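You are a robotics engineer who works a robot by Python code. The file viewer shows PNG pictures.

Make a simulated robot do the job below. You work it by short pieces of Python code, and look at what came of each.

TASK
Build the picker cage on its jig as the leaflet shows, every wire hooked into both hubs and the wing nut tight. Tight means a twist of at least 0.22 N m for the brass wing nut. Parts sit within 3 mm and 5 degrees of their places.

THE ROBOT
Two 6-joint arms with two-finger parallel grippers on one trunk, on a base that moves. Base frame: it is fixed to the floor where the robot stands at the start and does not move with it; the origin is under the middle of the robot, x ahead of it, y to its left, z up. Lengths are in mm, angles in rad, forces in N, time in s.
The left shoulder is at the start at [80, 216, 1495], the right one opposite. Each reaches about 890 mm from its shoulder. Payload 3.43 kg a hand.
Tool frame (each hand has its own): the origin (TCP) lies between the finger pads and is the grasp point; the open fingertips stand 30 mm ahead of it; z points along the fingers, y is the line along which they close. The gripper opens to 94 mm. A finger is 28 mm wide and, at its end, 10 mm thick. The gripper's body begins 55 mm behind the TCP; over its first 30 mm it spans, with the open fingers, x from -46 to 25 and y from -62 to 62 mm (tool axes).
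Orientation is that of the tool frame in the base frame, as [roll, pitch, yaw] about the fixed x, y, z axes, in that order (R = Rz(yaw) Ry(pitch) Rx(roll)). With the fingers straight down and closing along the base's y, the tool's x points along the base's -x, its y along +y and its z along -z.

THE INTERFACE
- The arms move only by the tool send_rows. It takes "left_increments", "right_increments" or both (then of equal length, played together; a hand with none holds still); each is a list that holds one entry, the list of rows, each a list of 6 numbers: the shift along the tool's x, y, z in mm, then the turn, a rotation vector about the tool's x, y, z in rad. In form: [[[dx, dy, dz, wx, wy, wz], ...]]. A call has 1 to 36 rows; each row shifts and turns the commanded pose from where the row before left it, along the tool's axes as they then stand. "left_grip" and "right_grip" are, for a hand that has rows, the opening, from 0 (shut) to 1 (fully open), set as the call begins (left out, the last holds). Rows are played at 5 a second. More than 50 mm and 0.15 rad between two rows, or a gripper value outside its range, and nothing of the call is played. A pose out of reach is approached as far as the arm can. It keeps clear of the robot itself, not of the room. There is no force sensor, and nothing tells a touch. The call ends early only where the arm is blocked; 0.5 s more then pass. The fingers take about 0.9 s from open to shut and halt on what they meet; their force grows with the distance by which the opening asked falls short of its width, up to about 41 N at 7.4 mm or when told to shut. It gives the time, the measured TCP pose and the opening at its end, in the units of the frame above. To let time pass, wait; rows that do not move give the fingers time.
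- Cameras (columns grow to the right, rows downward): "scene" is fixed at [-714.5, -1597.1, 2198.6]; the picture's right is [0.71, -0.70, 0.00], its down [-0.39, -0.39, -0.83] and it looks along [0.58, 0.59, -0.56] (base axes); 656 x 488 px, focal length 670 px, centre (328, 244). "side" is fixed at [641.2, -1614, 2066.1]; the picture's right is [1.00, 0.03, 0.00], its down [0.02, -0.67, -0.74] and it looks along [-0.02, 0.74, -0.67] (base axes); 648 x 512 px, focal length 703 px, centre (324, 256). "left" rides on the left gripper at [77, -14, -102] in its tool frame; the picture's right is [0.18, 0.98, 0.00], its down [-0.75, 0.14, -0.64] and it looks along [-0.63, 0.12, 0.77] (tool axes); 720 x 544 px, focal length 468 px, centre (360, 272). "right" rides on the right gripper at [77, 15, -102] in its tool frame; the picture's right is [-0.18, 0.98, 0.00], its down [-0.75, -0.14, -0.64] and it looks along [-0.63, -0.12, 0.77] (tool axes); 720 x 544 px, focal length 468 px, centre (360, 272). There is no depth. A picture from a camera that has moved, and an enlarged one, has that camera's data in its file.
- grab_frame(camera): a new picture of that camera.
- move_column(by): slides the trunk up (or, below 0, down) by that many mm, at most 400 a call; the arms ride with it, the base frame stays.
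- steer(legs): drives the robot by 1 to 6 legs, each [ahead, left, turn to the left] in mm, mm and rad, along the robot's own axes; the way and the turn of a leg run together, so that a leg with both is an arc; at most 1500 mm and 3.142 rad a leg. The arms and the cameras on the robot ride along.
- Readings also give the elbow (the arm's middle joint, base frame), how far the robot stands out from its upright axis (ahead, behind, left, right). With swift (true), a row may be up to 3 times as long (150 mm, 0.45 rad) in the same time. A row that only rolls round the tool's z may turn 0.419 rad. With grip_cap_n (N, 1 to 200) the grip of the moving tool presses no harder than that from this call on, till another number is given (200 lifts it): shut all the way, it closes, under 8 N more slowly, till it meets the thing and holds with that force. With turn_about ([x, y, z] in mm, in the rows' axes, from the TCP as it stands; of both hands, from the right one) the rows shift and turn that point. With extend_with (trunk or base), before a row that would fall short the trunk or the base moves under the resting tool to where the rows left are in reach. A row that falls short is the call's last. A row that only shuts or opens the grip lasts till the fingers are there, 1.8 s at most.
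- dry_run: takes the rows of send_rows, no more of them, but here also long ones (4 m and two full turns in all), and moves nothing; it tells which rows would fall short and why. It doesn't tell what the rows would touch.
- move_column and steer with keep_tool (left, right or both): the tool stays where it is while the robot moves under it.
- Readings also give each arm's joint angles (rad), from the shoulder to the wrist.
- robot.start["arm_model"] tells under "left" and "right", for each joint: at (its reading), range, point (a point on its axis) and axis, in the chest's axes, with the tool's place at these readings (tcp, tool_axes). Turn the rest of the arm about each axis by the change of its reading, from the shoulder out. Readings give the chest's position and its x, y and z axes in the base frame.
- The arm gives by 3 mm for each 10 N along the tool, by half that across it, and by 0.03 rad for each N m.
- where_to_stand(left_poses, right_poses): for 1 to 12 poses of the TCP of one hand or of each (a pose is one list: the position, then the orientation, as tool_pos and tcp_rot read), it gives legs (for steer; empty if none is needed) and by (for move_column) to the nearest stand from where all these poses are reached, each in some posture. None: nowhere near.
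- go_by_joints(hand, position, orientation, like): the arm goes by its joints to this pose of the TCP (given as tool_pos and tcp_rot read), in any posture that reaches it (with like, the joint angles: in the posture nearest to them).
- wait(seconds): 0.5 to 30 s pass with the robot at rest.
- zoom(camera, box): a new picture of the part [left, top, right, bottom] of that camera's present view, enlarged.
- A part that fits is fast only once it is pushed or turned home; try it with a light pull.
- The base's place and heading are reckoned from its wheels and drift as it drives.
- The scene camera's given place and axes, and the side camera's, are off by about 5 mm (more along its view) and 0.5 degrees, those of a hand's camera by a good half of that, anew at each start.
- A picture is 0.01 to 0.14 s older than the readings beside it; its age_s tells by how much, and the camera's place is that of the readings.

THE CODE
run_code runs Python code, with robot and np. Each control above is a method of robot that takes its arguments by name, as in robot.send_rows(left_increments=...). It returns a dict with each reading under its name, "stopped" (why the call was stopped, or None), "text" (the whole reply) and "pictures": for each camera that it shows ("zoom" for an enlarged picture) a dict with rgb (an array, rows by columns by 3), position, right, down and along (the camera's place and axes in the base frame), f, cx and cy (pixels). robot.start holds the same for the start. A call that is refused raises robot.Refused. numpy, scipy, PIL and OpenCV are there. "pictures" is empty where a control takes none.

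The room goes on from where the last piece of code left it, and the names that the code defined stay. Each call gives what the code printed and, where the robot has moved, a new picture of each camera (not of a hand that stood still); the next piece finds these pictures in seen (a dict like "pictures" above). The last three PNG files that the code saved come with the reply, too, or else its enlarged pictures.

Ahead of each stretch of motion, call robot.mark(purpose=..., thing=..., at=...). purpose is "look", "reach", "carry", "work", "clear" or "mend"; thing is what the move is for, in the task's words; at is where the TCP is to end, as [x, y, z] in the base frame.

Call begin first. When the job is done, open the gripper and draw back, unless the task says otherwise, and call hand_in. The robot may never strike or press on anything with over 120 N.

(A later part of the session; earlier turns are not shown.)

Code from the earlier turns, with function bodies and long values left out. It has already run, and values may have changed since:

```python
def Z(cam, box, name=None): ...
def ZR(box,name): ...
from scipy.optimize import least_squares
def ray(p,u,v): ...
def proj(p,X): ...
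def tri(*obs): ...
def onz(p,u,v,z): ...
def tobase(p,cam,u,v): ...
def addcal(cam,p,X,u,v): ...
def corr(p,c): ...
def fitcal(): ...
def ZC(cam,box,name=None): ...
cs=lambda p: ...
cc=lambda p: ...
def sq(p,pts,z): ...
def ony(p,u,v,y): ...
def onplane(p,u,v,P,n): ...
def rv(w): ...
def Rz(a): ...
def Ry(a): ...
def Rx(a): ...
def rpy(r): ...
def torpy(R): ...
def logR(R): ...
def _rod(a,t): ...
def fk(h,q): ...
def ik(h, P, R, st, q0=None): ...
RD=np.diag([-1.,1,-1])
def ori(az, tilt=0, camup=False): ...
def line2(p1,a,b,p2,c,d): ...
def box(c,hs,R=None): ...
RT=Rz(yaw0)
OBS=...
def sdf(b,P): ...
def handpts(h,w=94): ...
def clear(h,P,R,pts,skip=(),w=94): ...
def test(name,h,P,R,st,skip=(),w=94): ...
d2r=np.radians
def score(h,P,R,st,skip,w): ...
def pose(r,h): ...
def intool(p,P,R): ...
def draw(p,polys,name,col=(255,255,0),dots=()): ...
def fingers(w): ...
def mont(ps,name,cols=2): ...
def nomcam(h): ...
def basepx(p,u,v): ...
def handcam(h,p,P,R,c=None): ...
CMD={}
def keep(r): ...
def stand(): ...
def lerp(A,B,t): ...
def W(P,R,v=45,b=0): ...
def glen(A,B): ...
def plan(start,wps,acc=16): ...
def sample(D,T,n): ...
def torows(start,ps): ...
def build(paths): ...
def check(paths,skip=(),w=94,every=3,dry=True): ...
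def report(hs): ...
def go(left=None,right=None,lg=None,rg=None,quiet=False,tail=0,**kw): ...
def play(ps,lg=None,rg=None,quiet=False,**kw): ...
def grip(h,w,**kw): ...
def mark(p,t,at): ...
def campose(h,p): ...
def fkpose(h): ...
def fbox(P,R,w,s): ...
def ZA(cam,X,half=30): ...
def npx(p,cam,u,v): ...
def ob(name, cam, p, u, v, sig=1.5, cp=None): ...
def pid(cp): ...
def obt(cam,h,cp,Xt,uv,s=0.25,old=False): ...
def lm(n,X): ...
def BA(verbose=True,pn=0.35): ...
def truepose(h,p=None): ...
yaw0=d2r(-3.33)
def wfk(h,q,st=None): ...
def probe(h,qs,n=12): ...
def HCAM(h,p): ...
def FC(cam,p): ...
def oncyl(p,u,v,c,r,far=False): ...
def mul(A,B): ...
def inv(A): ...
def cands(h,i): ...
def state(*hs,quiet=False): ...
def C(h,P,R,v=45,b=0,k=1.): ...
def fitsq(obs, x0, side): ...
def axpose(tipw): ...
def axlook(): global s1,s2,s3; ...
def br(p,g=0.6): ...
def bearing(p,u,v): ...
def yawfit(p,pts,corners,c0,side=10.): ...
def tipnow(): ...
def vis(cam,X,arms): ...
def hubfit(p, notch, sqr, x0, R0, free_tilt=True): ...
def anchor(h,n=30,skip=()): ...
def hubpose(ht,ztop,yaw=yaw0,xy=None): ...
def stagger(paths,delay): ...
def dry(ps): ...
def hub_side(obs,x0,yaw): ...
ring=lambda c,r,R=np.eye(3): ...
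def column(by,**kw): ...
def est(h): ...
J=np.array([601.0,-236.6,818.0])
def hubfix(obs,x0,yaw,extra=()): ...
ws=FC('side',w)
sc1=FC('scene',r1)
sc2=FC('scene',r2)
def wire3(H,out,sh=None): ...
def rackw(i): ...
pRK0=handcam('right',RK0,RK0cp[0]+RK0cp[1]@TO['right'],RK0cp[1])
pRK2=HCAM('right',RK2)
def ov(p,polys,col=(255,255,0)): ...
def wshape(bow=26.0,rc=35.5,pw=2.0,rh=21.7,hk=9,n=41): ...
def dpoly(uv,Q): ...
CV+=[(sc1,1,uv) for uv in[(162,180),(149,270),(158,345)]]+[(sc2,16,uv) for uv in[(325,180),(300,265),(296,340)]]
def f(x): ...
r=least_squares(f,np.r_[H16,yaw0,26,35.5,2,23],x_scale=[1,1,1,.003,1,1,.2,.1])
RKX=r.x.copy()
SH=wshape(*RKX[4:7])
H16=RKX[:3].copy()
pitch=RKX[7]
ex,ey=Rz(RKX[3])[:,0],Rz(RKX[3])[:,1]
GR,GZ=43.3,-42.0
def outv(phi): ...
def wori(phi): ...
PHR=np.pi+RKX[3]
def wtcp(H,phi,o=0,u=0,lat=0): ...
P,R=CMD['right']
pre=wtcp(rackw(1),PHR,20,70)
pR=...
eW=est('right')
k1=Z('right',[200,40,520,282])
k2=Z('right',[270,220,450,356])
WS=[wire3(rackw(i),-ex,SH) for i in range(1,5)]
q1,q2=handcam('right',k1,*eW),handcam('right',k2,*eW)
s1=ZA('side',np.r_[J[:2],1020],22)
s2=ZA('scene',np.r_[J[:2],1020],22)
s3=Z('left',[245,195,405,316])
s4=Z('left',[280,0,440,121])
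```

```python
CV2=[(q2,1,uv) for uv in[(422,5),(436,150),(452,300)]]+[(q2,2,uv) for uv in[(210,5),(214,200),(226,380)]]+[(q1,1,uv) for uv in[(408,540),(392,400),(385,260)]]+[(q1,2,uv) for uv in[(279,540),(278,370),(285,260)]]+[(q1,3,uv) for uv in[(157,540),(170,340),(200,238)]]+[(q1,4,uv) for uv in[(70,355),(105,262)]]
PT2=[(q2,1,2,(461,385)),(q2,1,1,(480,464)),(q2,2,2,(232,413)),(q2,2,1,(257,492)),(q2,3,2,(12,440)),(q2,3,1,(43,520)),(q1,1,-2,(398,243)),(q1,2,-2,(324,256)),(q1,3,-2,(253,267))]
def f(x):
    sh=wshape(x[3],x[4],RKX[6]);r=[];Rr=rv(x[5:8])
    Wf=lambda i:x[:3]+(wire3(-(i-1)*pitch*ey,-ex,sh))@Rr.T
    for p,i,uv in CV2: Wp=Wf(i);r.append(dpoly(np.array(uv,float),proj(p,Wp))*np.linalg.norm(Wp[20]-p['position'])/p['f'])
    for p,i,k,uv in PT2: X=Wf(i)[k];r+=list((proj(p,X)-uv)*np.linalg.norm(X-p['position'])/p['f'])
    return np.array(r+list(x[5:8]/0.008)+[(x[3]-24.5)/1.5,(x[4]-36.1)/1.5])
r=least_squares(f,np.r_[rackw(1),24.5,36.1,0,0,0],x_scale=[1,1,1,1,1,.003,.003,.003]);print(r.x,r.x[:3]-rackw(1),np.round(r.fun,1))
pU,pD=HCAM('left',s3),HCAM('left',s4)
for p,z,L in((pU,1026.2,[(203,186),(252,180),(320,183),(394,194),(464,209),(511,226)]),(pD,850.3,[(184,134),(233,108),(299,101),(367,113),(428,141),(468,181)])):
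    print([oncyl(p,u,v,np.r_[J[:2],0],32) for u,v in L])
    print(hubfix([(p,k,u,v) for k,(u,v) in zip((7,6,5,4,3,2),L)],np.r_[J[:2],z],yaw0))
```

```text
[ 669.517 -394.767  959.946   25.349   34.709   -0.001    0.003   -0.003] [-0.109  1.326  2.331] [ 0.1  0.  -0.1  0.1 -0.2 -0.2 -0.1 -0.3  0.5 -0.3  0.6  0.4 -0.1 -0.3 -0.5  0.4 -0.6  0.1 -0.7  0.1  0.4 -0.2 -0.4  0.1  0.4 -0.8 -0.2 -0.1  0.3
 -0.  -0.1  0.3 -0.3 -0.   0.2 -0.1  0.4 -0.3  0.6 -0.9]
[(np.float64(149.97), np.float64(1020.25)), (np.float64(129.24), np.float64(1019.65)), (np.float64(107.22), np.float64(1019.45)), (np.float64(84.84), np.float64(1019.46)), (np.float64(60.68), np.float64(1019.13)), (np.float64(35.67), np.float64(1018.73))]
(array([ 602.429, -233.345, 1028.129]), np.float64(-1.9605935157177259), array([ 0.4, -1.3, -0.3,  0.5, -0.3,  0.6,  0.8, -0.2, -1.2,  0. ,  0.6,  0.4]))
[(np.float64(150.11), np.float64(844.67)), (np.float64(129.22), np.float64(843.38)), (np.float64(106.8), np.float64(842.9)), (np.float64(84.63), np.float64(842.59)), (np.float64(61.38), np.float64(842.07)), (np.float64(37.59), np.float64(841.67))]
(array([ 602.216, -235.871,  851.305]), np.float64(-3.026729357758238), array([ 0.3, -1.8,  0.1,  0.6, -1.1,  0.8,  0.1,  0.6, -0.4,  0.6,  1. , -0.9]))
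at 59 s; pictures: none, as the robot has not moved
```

```python
E=anchor('right');E=E[np.abs(E[:,2])<2.5];print(E.mean(0),E.std(0),len(E))
RERR=E[:,3:].mean(0)
def cori(phi): return rv(-RERR)@wori(phi)
SH=wshape(25.0,35.3,RKX[6])
H1c=r.x[:3]-(eW[0]-CMD['right'][0]);print(H1c)
def rackc(i): return H1c-(i-1)*pitch*ey
G=wtcp(rackc(1),PHR)
mark('reach','wire 1',G)
go(right=[W(wtcp(rackc(1),PHR,20,35),cori(PHR),7,10),W(wtcp(rackc(1),PHR,8,6),cori(PHR),10,6),W(G,cori(PHR),5)],rg=8);state('right')
def wlook(name='a.png',extra=()):
    global k1,k2
    k1=Z('right',[270,90,450,226]);k2=Z('right',[270,220,450,356]);mont([br(k1,.8),br(k2,.8)]+list(extra),name)
wlook(extra=[ZA('scene',G,30),ZA('side',G+[0,0,-15],30)])
```

```text
[0.031 0.047 0.415 0.001 0.002 0.   ] [1.127 0.755 0.611 0.003 0.002 0.003] 18
[ 669.614 -394.99   957.776]
right cmd [ 626.4 -392.5  915.8] meas-cmd [0.2 0.1 1.8] fk-cmd [0.3 0.1 1.5] rot [ 0.001  0.004 -0.001] w 8.9 q [0.29, -0.066, 0.0, 1.696, 0.0, -1.628, -0.232] cz 1504.2 t 61.3
right true [ 626.33 -392.29  917.17] true-cmd [-0.06  0.17  1.39] [-0.     0.003 -0.   ]
at 61 s; pictures: scene, right, side, a.png
```

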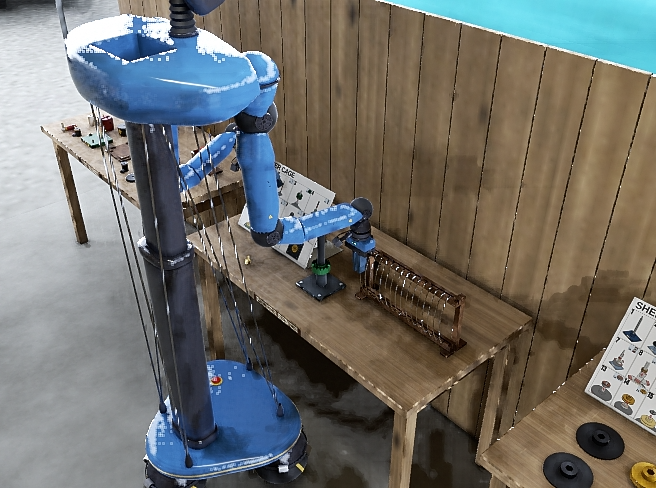

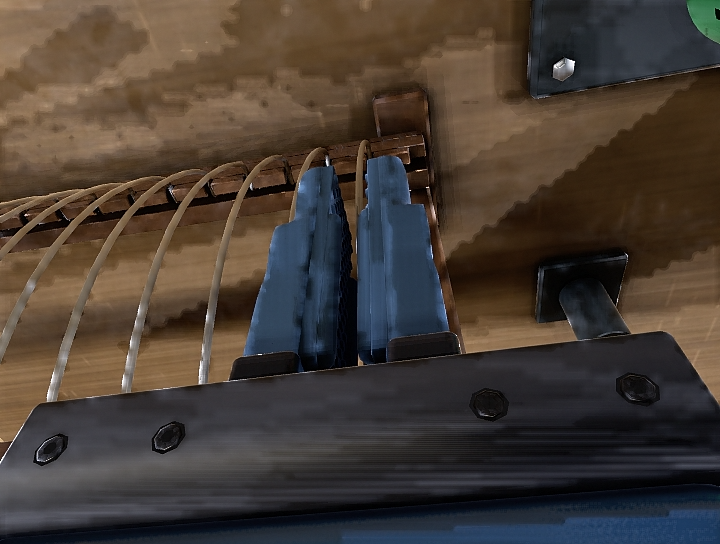

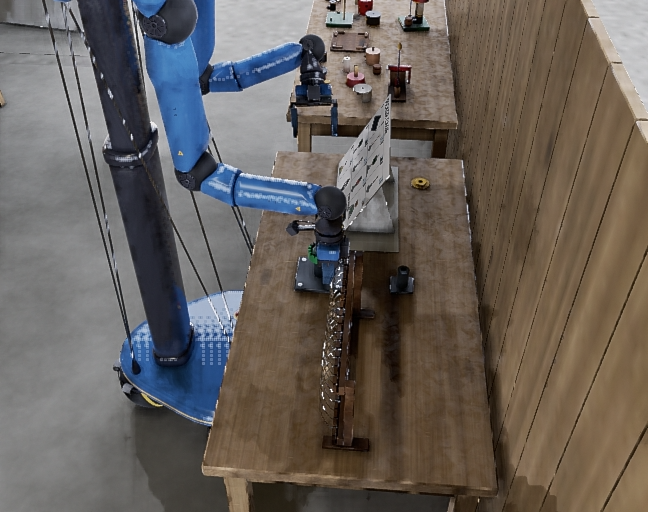

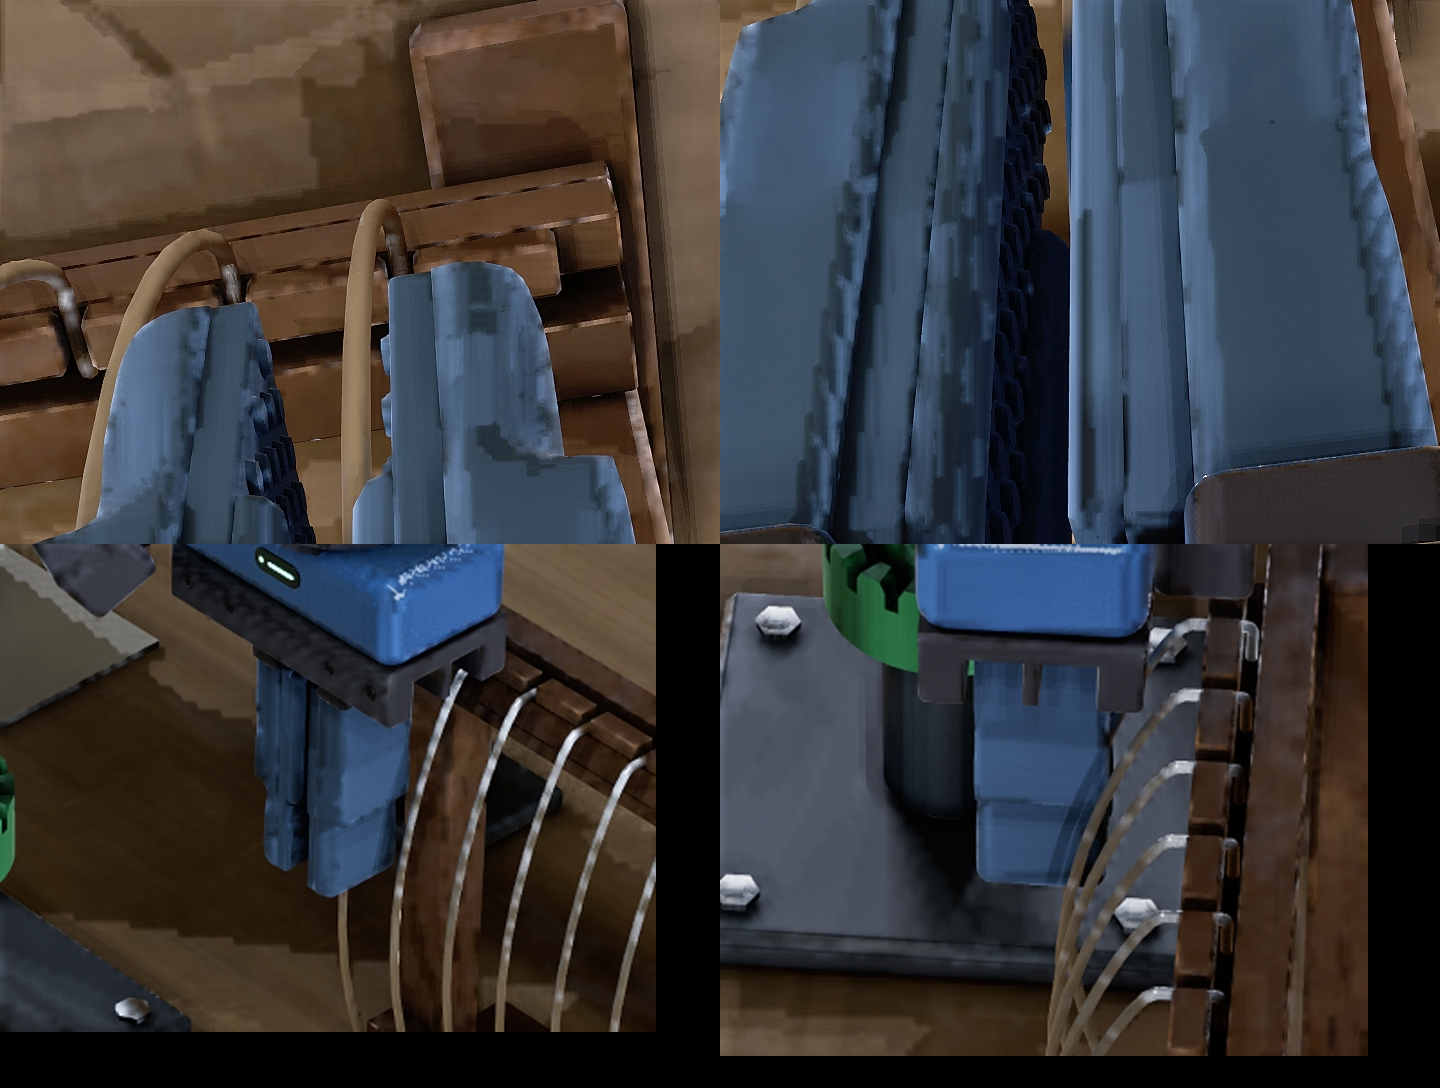

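```python
I3=np.eye(3);O3=np.zeros(3)
def toolwire(dy=0,dx=0,dz=0): return np.c_[SH[:,0]-21.7-GR+dx,np.full(len(SH),float(dy)),-(SH[:,1]-GZ)+dz]
pk=handcam('right',k1,O3,I3)
def lat_at(p,uv):
    g_=lambda y:dpoly(np.array(uv,float),proj(p,toolwire(y)))
    ys=np.linspace(-5,5,201);return ys[np.argmin([abs(g_(y)) for y in ys])]
print([lat_at(pk,uv) for uv in((354,450),(357,340),(364,250),(400,262))])
mont([ov(pk,[toolwire(0),toolwire(-23),toolwire(-46)])],'a.png')
```

```text
[np.float64(-1.0), np.float64(-0.7999999999999998), np.float64(-0.6499999999999995), np.float64(-0.5999999999999996)]
at 61 s; pictures: t.png, a.png
```

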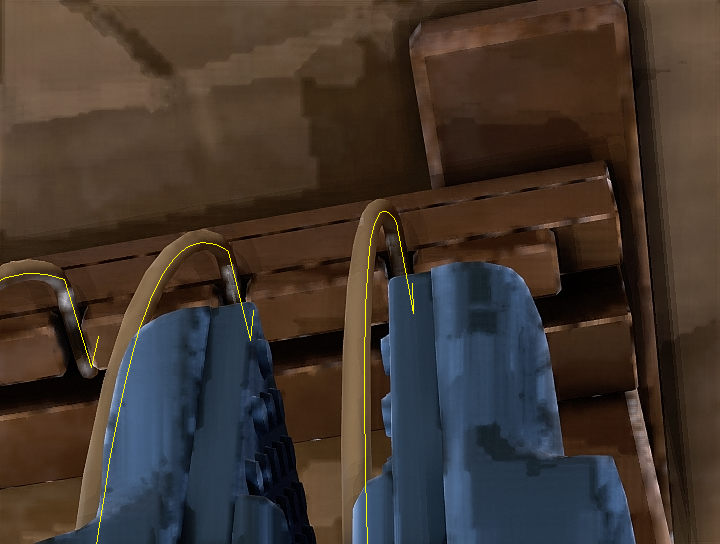

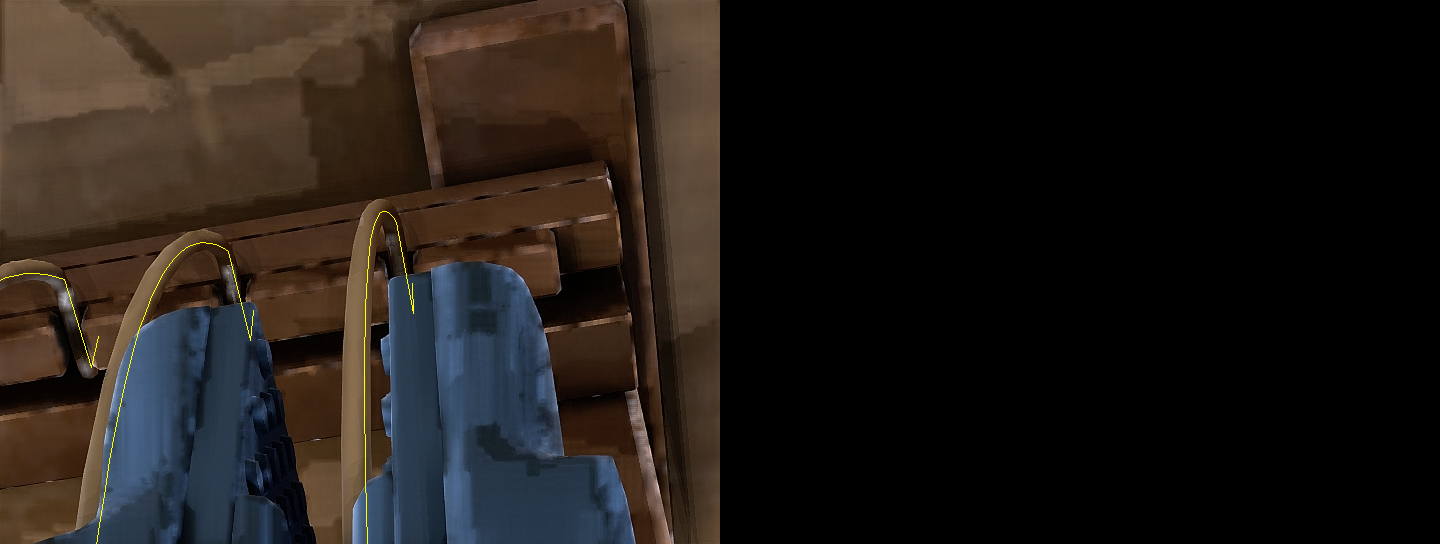

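```python
H1c=H1c-0.8*ey;G=wtcp(rackc(1),PHR)
play({'right':[(G,cori(PHR))]*3},rg=0);state('right')
wlook(extra=[ZA('scene',G,30),ZA('side',G+[0,0,-15],30)])
pk=handcam('right',k1,O3,I3);mont([ov(pk,[toolwire(0),toolwire(-23),toolwire(-46)])],'b.png',1)
```

```text
right cmd [ 626.3 -393.3  915.8] meas-cmd [-1.  -0.1  0.6] fk-cmd [-2.   0.2  2. ] rot [ 0.001  0.004 -0.001] w 1.5 q [0.293, -0.068, 0.0, 1.696, 0.0, -1.63, -0.236] cz 1505.3 t 62.4
right true [ 623.54 -393.36  916.56] true-cmd [-2.8  -0.1   0.78] [ 0.002  0.002 -0.001]
at 62 s; pictures: scene, right, side, a.png, t.png, b.png
```

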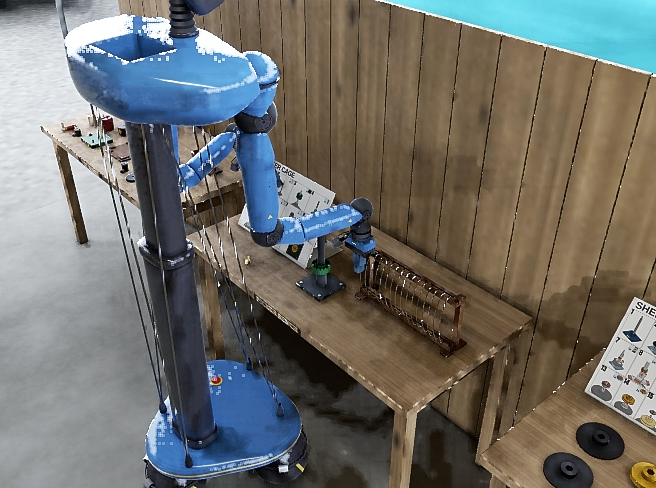

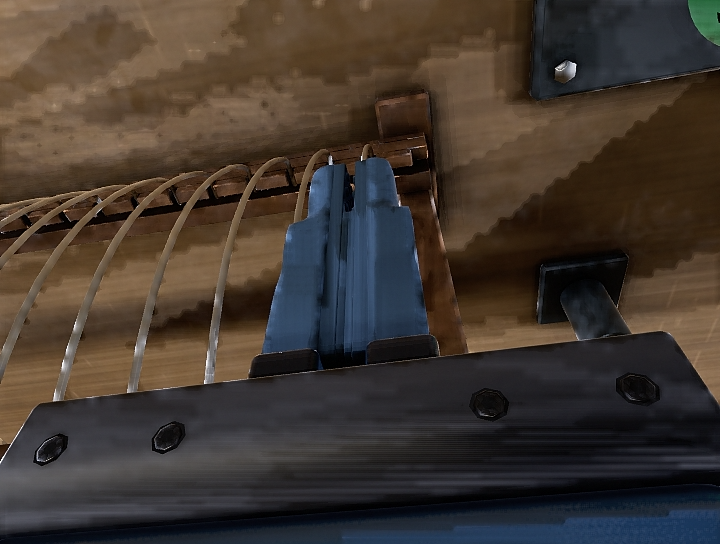

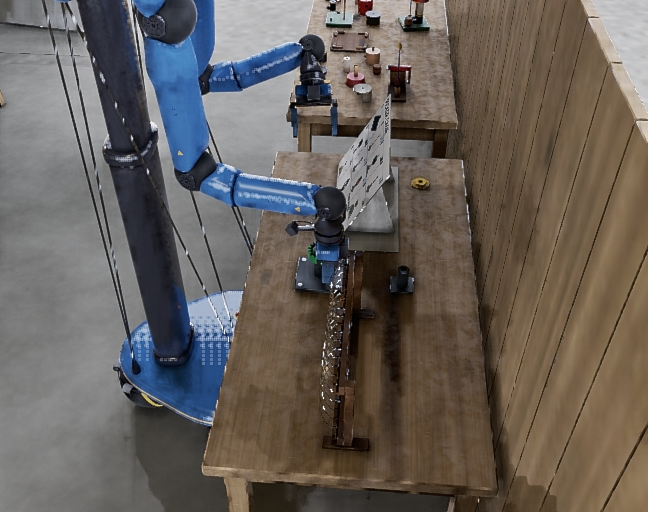

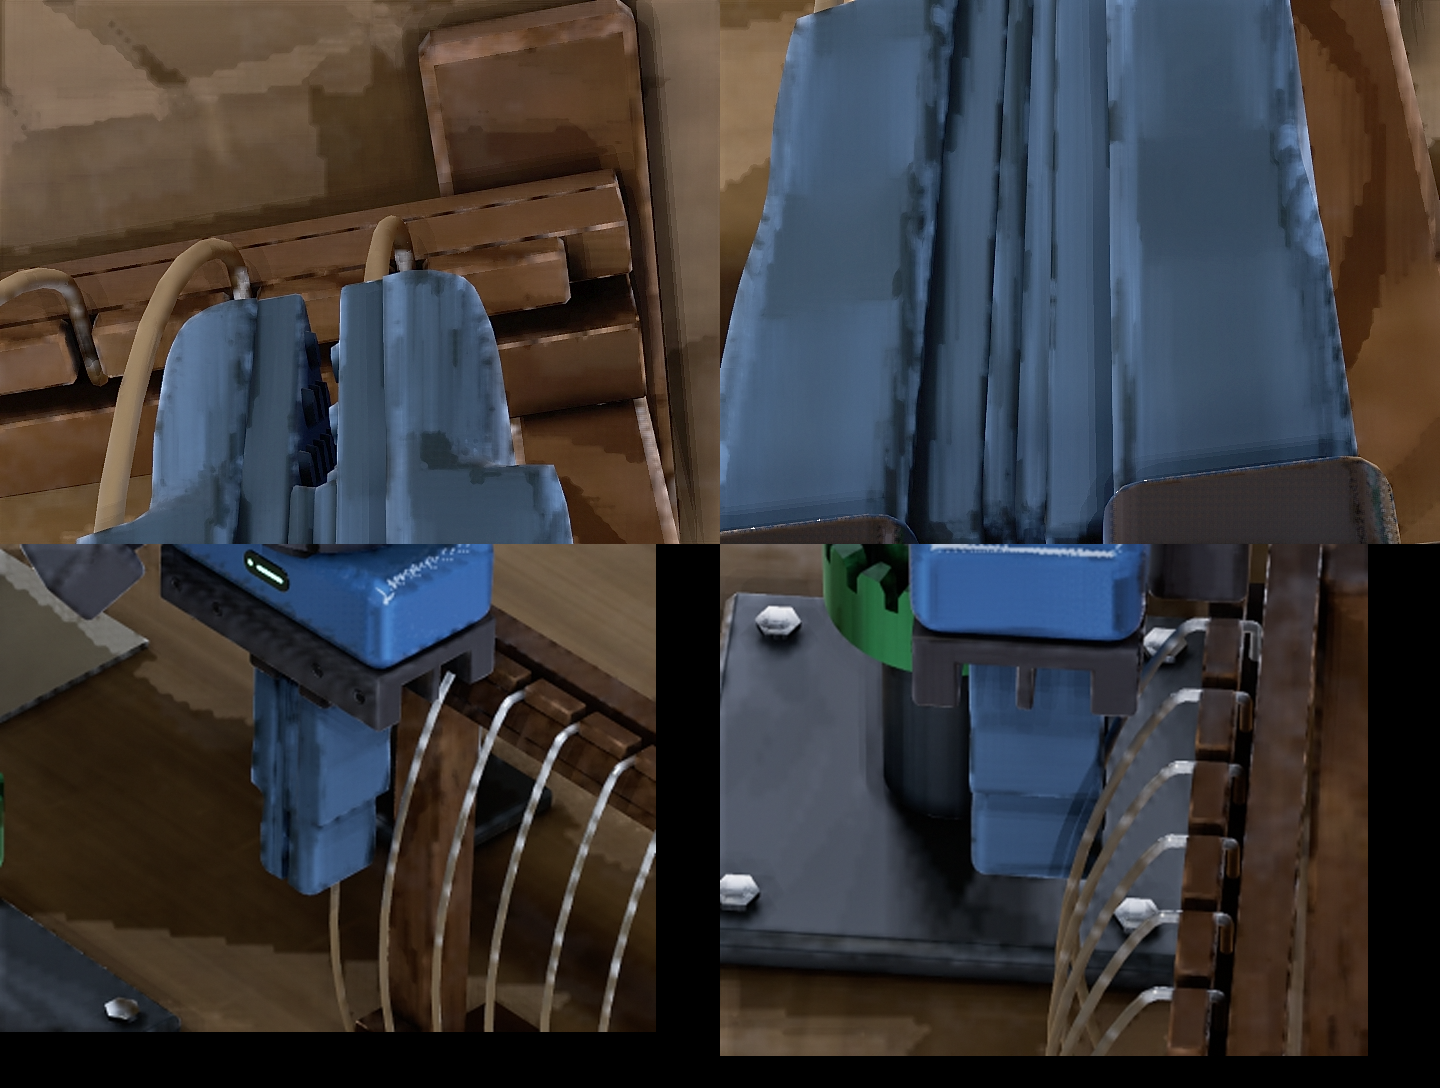

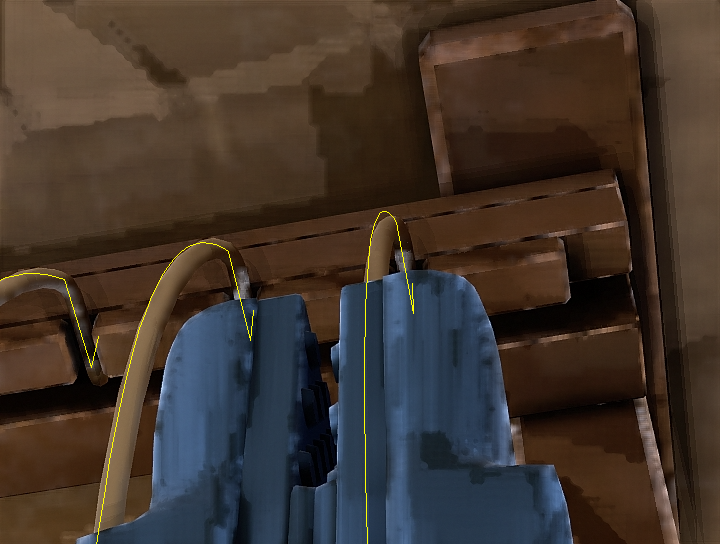

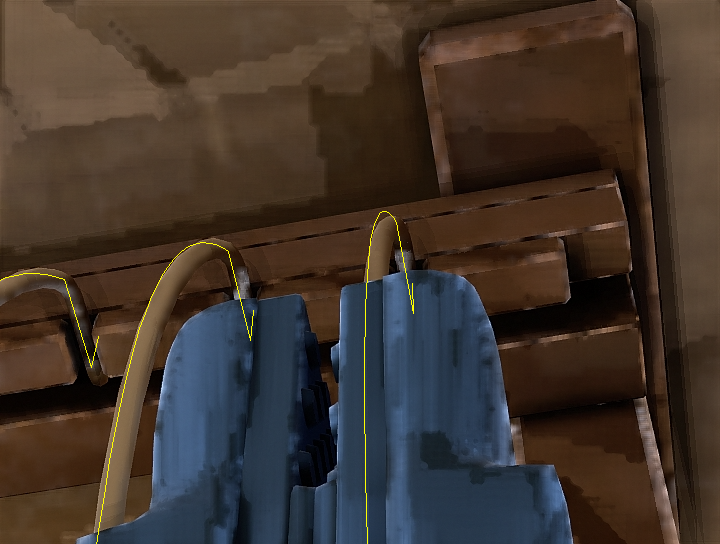

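```python
from scipy.spatial import cKDTree
JC=np.array([600.6,-237.0]);ZW=1026.3-8+1.5;YH=d2r(-2.8);UP=23.;RING=120.
def slotphi(k): return YH+k*np.pi/8
def slotH(phi,c=None): return np.r_[JC if c is None else c,ZW]+21.7*outv(phi)
def densify(Pw,step=2.):
    s=np.r_[0,np.cumsum(np.linalg.norm(np.diff(Pw,axis=0),axis=1))];t=np.linspace(0,s[-1],int(s[-1]/step));return np.array([np.interp(t,s,Pw[:,i]) for i in range(3)]).T
TW=densify(toolwire())
def fingerpts(w): return np.array([[x,s*(w/2+t),z] for x in np.linspace(-14,14,8) for s in(-1,1) for z in np.linspace(-55,30,18) for t in((10,) if z>3 else (15,))])
def ringpt(psi,R,z): return np.r_[JC+R*outv(psi)[:2],z]
def via_pts(i,phi,R,zc):
    # TCP places from just off the rack to the ring at phi
    S2=wtcp(rackc(i),PHR,32,30);L=[S2];pd=np.degrees(phi)
    ent=275 if pd>275 else (pd if pd>=205 else 215)
    Re=R if pd>=205 else R+8
    if i>5: L.append(np.array([S2[0]*0.35+0.65*min(S2[0]+12,ringpt(d2r(ent),Re,0)[0]),-400+0.25*(S2[1]+400),0.5*(S2[2]+zc)+10]))
    n=int(np.ceil(abs(pd-ent)/15))
    for t in np.linspace(0,1,n+1): L.append(ringpt(d2r(ent+(pd-ent)*t),Re+(R-Re)*t,zc))
    return np.array(L)
def with_yaw(L,y0,y1,v=45,b=25,wt=None):
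    s=np.r_[0,np.cumsum(np.linalg.norm(np.diff(L,axis=0),axis=1))];s/=s[-1];return [W(P,cori(y0+(y1-y0)*t),v,b) for P,t in zip(L,s)]
def splitrot(wps): return wps
def carry(i,k,dyaw=0,stop=UP):
    phi=slotphi(k);H=slotH(phi);zc=ZW+GZ+UP+3
    w=[W(wtcp(rackc(i),PHR,0,16),cori(PHR),9),W(wtcp(rackc(i),PHR,0,28),cori(PHR),7,5)]
    L=via_pts(i,phi,RING,zc)
    if len(L)==2: L=np.array([L[0],(L[0]+L[1])/2,L[1]])
    m=with_yaw(L,PHR,phi+dyaw);m[0]=W(m[0][0],m[0][1],20,18);w+=m
    w+=[W(wtcp(H,phi+dyaw,0,UP),cori(phi+dyaw),18)]
    return w
def wclear(ps,i,placed,held=True,w=3,own=None):
    pts=[densify(wire3(rackc(j),-ex,SH)) for j in range(i+1,17)]+[densify(wire3(slotH(slotphi(k)),outv(slotphi(k)),SH)) for k in placed]
    tree=cKDTree(np.vstack(pts)) if pts else None;F=fingerpts(w);res=[]
    for P,R in ps:
        Wd=TW@R.T+P;Fw=F@R.T+P;d={}
        if tree is not None:
            d['fing']=tree.query(Fw)[0].min()-1.5
            if held: d['wire']=tree.query(Wd)[0].min()-3
        A=np.vstack([Wd,Fw]) if held else Fw;rr=np.linalg.norm(A[:,:2]-JC,axis=1)
        cyl=lambda r,z0,z1:np.min(np.hypot(np.maximum(rr-r,0),np.maximum(np.maximum(z0-A[:,2],A[:,2]-z1),0)))
        d['hub']=min(cyl(32,824,850.3),cyl(32,1000,1026.3),cyl(12,850,1000),cyl(7,1026,1055))-1.5
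        for b in('rackR','leaf'): d[b]=sdf(OBS2[b],A).min()-1.5
        res.append(d)
    return res
c0=rackc(8.5);OBS2=dict(leaf=OBS['leaf'],rackR=box(c0+11*ex+[0,0,-100],[21,198,107],RT))
def summar(res,a=0,b=None): 
    res=res[a:b];return {k:(round(min(d[k] for d in res)),int(np.argmin([d[k] for d in res]))+a) for k in res[0]}
ORDER=[8,1,2,3,4,5,6,7,0+16,15,14,13,12,11,10,9]
def fine(start,wps,m=3):
    D,T=plan(start,wps);n=int(np.ceil(T[-1]));return sample(D,T,n*m),n
for idx,k in enumerate(ORDER):
    i=idx+1;st_=(wtcp(rackc(i),PHR),cori(PHR));wp=carry(i,k,d2r(2.5) if k==1 else 0);ps,n=fine(st_,wp);res=wclear(ps,i,ORDER[:idx])
    q=None;mg=9;q2m=[]
    for P,R in ps[::3]+[ps[-1]]:
        q,e,m_,_=ik('right',P,R,stand(),q);mg=min(mg,m_-e);q2m.append((q[1]+(0.2 if q[0]>0.75 else 0.2+0.5*(0.75-q[0]))))
    print(i,k,round(np.degrees(slotphi(k))),'rows',n,summar(res,21,-6),'mg %.2f body %.2f'%(mg,min(q2m)))
```

```text
1 8 177 rows 13 {'fing': (134, 21), 'wire': (106, 21), 'hub': (18, 32), 'rackR': (105, 21), 'leaf': (156, 32)} mg 0.15 body 0.09
2 1 20 rows 27 {'fing': (51, 38), 'wire': (50, 43), 'hub': (18, 74), 'rackR': (74, 21), 'leaf': (41, 65)} mg 0.01 body 0.09
3 2 42 rows 25 {'fing': (26, 68), 'wire': (15, 68), 'hub': (17, 68), 'rackR': (70, 21), 'leaf': (43, 63)} mg 0.11 body 0.08
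4 3 65 rows 22 {'fing': (27, 59), 'wire': (15, 59), 'hub': (18, 59), 'rackR': (72, 21), 'leaf': (55, 55)} mg 0.10 body 0.07
5 4 87 rows 19 {'fing': (27, 50), 'wire': (16, 50), 'hub': (18, 50), 'rackR': (77, 21), 'leaf': (78, 47)} mg 0.10 body 0.07
6 5 110 rows 18 {'fing': (27, 47), 'wire': (16, 47), 'hub': (18, 47), 'rackR': (88, 21), 'leaf': (103, 45)} mg 0.10 body 0.02
7 6 132 rows 18 {'fing': (26, 47), 'wire': (15, 47), 'hub': (17, 47), 'rackR': (75, 21), 'leaf': (123, 47)} mg 0.12 body 0.02
8 7 155 rows 17 {'fing': (27, 44), 'wire': (16, 44), 'hub': (18, 44), 'rackR': (73, 21), 'leaf': (141, 44)} mg 0.14 body 0.02
9 16 357 rows 30 {'fing': (27, 83), 'wire': (16, 83), 'hub': (18, 83), 'rackR': (13, 60), 'leaf': (103, 81)} mg 0.05 body 0.24
10 15 335 rows 27 {'fing': (27, 74), 'wire': (16, 74), 'hub': (18, 74), 'rackR': (14, 60), 'leaf': (135, 74)} mg 0.11 body 0.23
11 14 312 rows 25 {'fing': (26, 68), 'wire': (16, 68), 'hub': (17, 68), 'rackR': (13, 61), 'leaf': (152, 68)} mg 0.11 body 0.23
12 13 290 rows 22 {'fing': (27, 59), 'wire': (16, 59), 'hub': (18, 59), 'rackR': (17, 55), 'leaf': (166, 59)} mg 0.11 body 0.23
13 12 267 rows 19 {'fing': (27, 50), 'wire': (16, 50), 'hub': (18, 50), 'rackR': (25, 21), 'leaf': (175, 50)} mg 0.11 body 0.23
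14 11 245 rows 17 {'fing': (26, 44), 'wire': (15, 44), 'hub': (17, 44), 'rackR': (36, 21), 'leaf': (177, 44)} mg 0.13 body 0.13
15 10 222 rows 17 {'fing': (27, 44), 'wire': (16, 44), 'hub': (18, 44), 'rackR': (48, 21), 'leaf': (177, 44)} mg 0.14 body 0.04
16 9 200 rows 19 {'fing': (26, 50), 'wire': (15, 50), 'hub': (17, 50), 'rackR': (47, 21), 'leaf': (168, 50)} mg 0.15 body -0.01
at 62 s; pictures: none, as the robot has not moved
```

```python
def run(wps,rg=None,pre=0,tail=0,quiet=False):
    ps,n=build({'right':wps});ps={'right':[CMD['right']]*pre+ps['right']+[ps['right'][-1]]*tail}
    if len(ps['right'])<=36:
        t=dry(ps);assert 'every row' in t,t
    return play(ps,rg=rg,quiet=quiet)
k=8;phi=slotphi(k)
mark('carry','wire 1',wtcp(slotH(phi),phi))
run(carry(1,k));state('right')
def cagelook(phi,dz=0):
    H=slotH(phi)+10*outv(phi)
    U=[ZA('side',H+[0,0,dz+5],22),ZA('scene',H+[0,0,dz+5],22),Z('left',[235,195,415,331])]
    D=[ZA('side',H+[0,0,dz-171],22),ZA('scene',H+[0,0,dz-171],22),Z('left',[265,0,445,136])]
    return U,D
U,D=cagelook(phi,8);mont(U[:2]+D[:2],'a.png');mont([U[2],D[2],Z('right',[270,90,450,226])],'b.png')
```

```text
right cmd [ 535.7 -233.8 1000.8] meas-cmd [-0.8 -0.9  1.3] fk-cmd [-0.5 -0.5  2.6] rot [ 0.004  0.005 -0.001] w 1.5 q [-0.269, -0.318, 0.0, 2.189, 0.003, -1.873, 0.319] cz 1505.4 t 65.5
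right true [ 535.42 -234.19 1002.34] true-cmd [-0.25 -0.37  1.54] [ 0.003  0.006 -0.001]
at 65 s; pictures: scene, right, side, a.png, b.png
```

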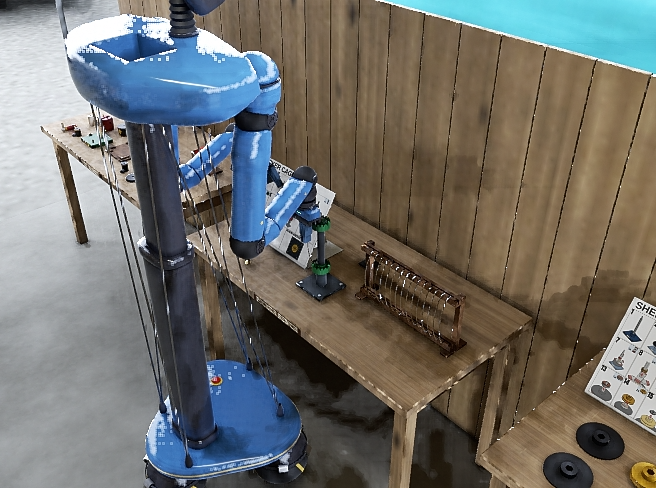

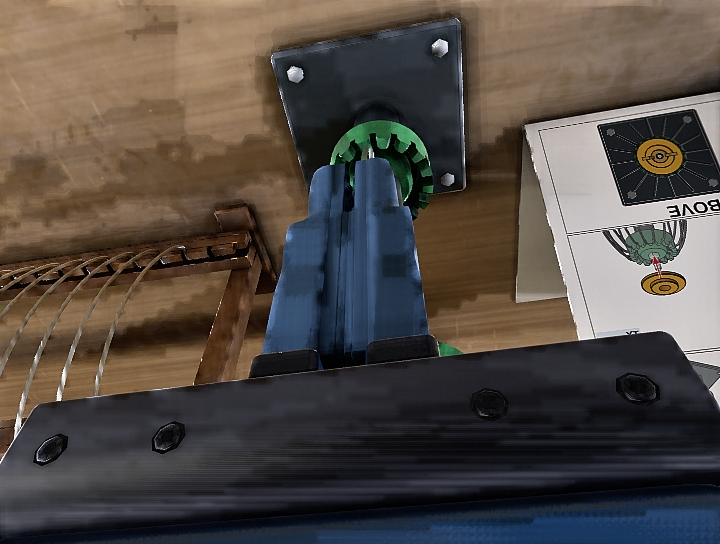

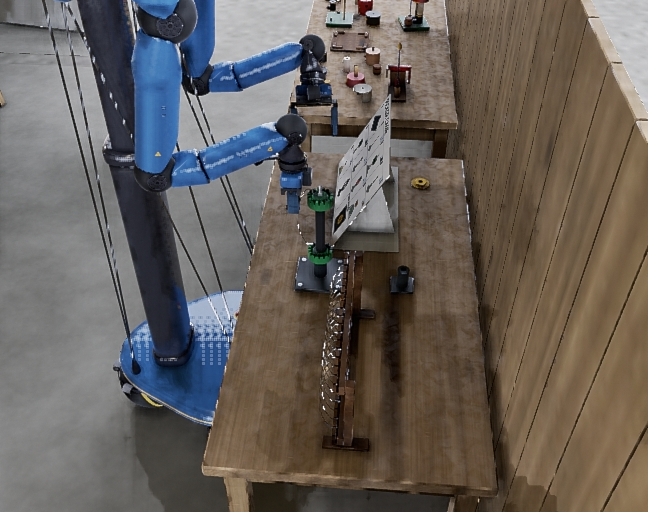

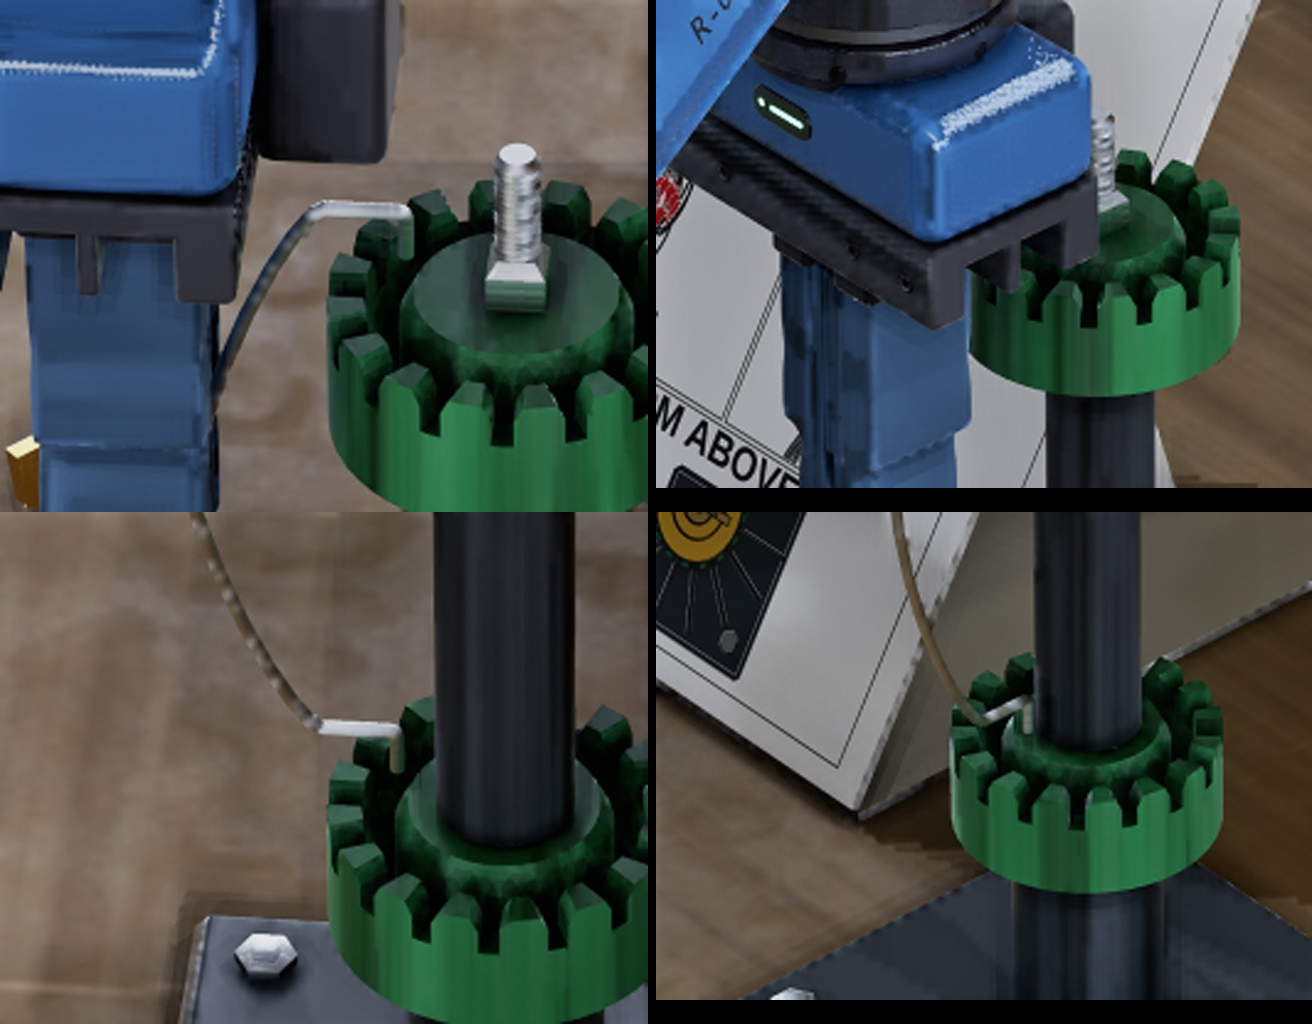

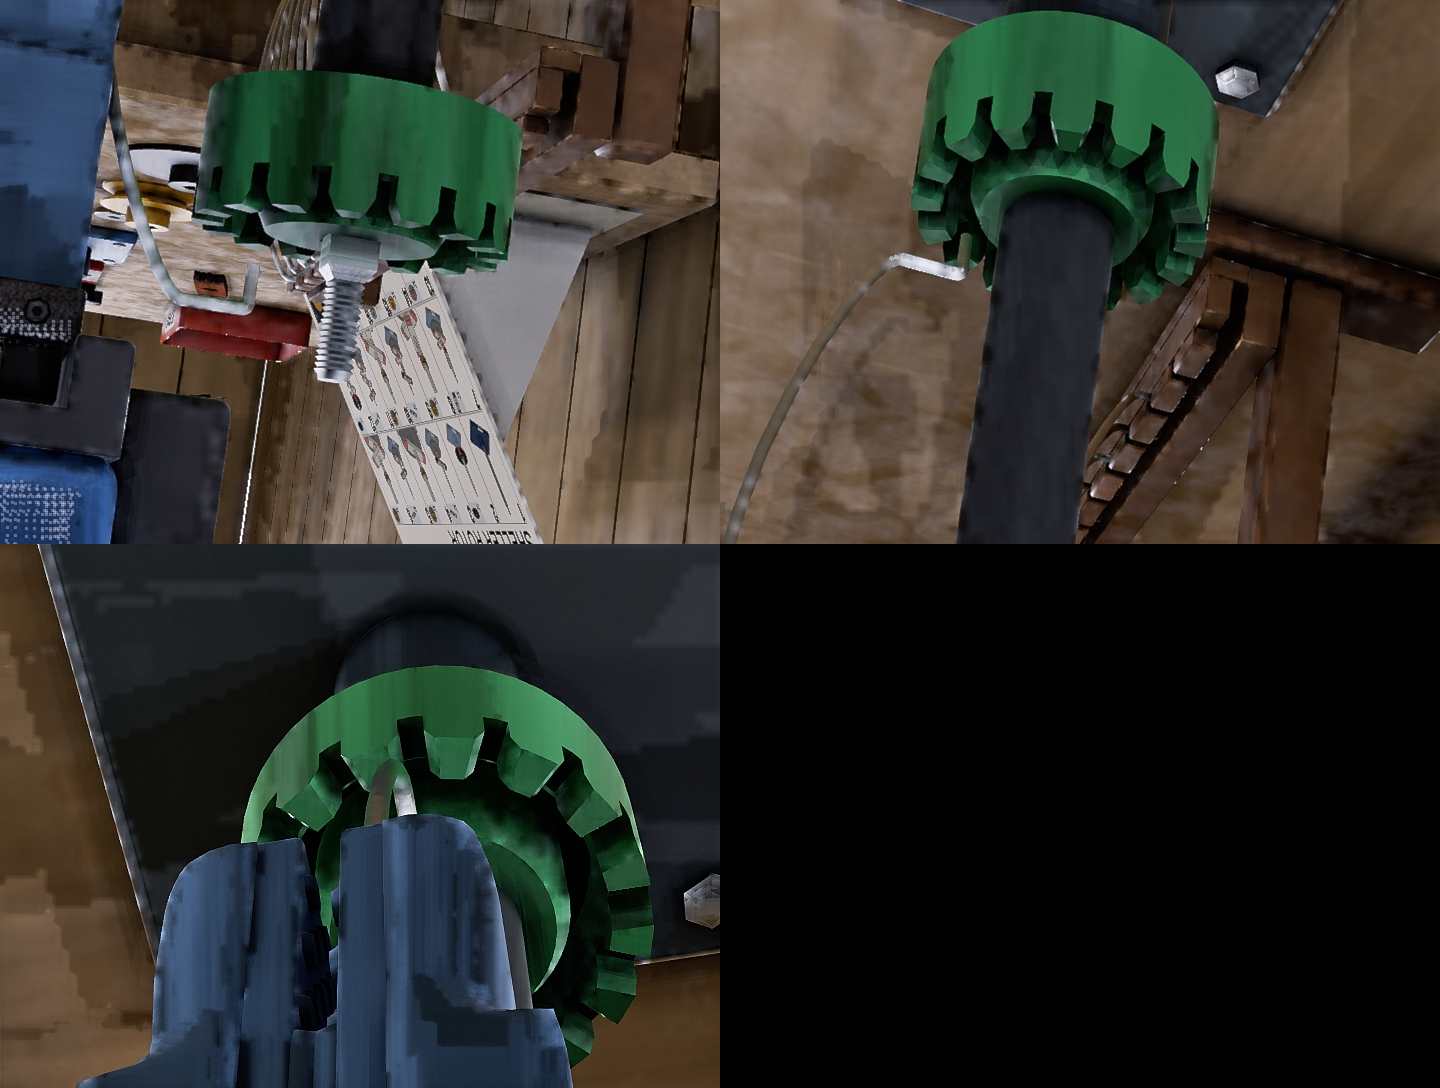

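```python
CU=np.array([600.9,-236.7,1026.2]);CD=np.array([600.65,-236.6,850.4])
def notch(c,k,yaw): return c+Rz(yaw+k*np.pi/8)@[32,0,-8.0]
Lbase=HCAM('left',robot.grab_frame(camera='left')['pictures']['left'])
def LC(p,c=None):
    q=corr(Lbase,LCOR if c is None else c);q.update(rgb=p['rgb'],f=p['f'],cx=p['cx'],cy=p['cy']);return q
oU=list(zip((7,6,5,4,3,2),[(219,166),(261,163),(322,166),(389,175),(449,189),(491,204)]));oD=list(zip((7,6,5,4,3,2),[(222,117),(267,96),(323,91),(384,101),(439,126),(474,160)]))
fs=[FC('side',U[0]),FC('scene',U[1]),FC('side',D[0]),FC('scene',D[1])]
fU=[(fs[0],11,429,433),(fs[0],12,503,446),(fs[0],13,577,440),(fs[1],9,378,319),(fs[1],10,433,327),(fs[1],11,488,324),(fs[1],12,535,309)]
fD=[(fs[2],11,421,431),(fs[2],12,488,441),(fs[2],13,557,437),(fs[3],9,368,309),(fs[3],10,420,317),(fs[3],11,472,315),(fs[3],12,518,299)]
def f(x):
    cu,cd=x[8:11],x[11:14];r=[proj(LC(U[2],x[:6]),notch(cu,k,x[6]))-uv for k,uv in oU]+[proj(LC(D[2],x[:6]),notch(cd,k,x[7]))-uv for k,uv in oD]
    r+=[(proj(p,notch(cu,k,x[6]))-[u,v])/1.5 for p,k,u,v in fU]+[(proj(p,notch(cd,k,x[7]))-[u,v])/1.5 for p,k,u,v in fD]
    r+=[proj(LC(U[2],x[:6]),cu+[0,0,28.6])-[331,381],(proj(fs[0],cu+[0,0,28.6])-[517,153])/1.5,(proj(fs[0],cu)-[517,293])/1.5]
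    return np.concatenate(r+[x[:3]/1.5,x[3:6]/0.004])
r=least_squares(f,np.r_[np.zeros(6),YH,YH,CU,CD],x_scale=[1,1,1,.003,.003,.003,.02,.02]+[1]*6);LCOR=r.x[:6].copy();CU,CD=r.x[8:11].copy(),r.x[11:14].copy()
print(LCOR,np.degrees(r.x[6:8]),CU,CD,np.round(r.fun,1))
lU,lD=LC(U[2]),LC(D[2])
def pol(X,c,phi): d=X-c;return np.round([d@outv(phi),d@outv(phi+np.pi/2),d[2]+6.5],2)
for n,c,o in(('U hook end',CU,[(lU,253,266),(fs[0],406,256)]),('U hook',CU,[(lU,246,309),(fs[0],405,212)]),('U corner',CU,[(lU,183,300),(fs[0],315,209)]),('D hook end',CD,[(lD,247,236),(fs[2],397,258),(fs[3],372,221)]),('D hook',CD,[(lD,242,274),(fs[2],397,220),(fs[3],372,187)]),('D corner',CD,[(lD,174,260),(fs[2],317,214),(fs[3],327,208)])):
    X,e=tri(*o);print(n,pol(X,c,phi),e)
print([pol(onplane(lU,*uv,CU,outv(phi+np.pi/2)),CU,phi) for uv in((165,283),(143,225),(126,165),(115,100))],[pol(onplane(lD,*uv,CU,outv(phi+np.pi/2)),CU,phi) for uv in((140,300),(100,350),(60,420),(30,480),(12,535))])
```

```text
[-0.345 -0.978 -1.259  0.001 -0.    -0.003] [-3.017 -3.614] [ 601.044 -236.725 1026.235] [ 600.688 -236.164  849.796] [-0.5  0.4  1.  -0.1  0.5 -0.1 -0.1  0.1 -0.4 -0.3  0.1 -0.  -0.4 -0.1 -1.7  0.1  0.2 -0.7  0.8  0.1 -0.4  0.3  1.2  0.8  0.5  0.4 -0.6 -0.  -0.1
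  0.2  0.2  0.7 -0.3  0.3  0.1 -0.5  1.1 -0.6 -0.1 -1.2  0.2  0.9  0.9  0.  -0.6  0.9 -0.8  1.   0.1 -0.4  0.5 -0.2 -0.5 -0.4 -0.4 -0.2  0.  -1.2
 -0.2 -0.7 -0.8  0.2 -0.1 -0.8]
U hook end [18.45  2.09 14.38] [0.03, 0.03]
U hook [18.59  1.78 23.25] [0.01, 0.01]
U corner [32.37  2.16 23.43] [1.2, 1.2]
D hook end [19.01  1.61 13.88] [0.07, 0.31, 0.29]
D hook [18.83  1.41 22.98] [0.19, 0.21, 0.3]
D corner [33.17  1.79 23.87] [0.41, 0.12, 0.48]
[array([35.31,  0.  , 20.9 ]), array([41.24,  0.  , 10.2 ]), array([46.28,  0.  , -1.07]), array([ 50.34,  -0.  , -13.57])] [array([  39.65,    0.  , -141.34]), array([  46.16,    0.  , -128.21]), array([  51.92,    0.  , -111.06]), array([ 55.93,   0.  , -96.85]), array([ 57.71,   0.  , -84.48])]
at 65 s; pictures: none, as the robot has not moved
```

```python
Pc=CMD['right'][0];n=outv(phi+np.pi/2)
Pf=CU+1.7*n
a,b=onplane(fs[0],37,440,Pf+15.7*n,n),onplane(fs[0],217,440,Pf+15.7*n,n);print(pol(a,CU,phi),pol(b,CU,phi),'cmd',pol(Pc,CU,phi))
f1=ZA('side',Pc+[0,0,-15],22);f2=ZA('scene',Pc+[0,0,-15],22);f3=Z('left',[170,130,330,251]);f1=FC('side',f1);f2=FC('scene',f2)
R=CMD['right'][1]
mont([ov(f1,[fbox(Pc,R,1.5,-1)]),ov(f2,[fbox(Pc,R,1.5,-1)]),ov(LC(f3),[np.array([[-14,10.7,5],[-14,10.7,30],[14,10.7,30],[14,10.7,5]])@R.T+Pc])],'a.png')
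```

```text
[ 79.81  17.4  -15.9 ] [ 49.37  17.4  -14.24] cmd [ 65.43   0.3  -18.94]
at 65 s; pictures: t.png, a.png
```

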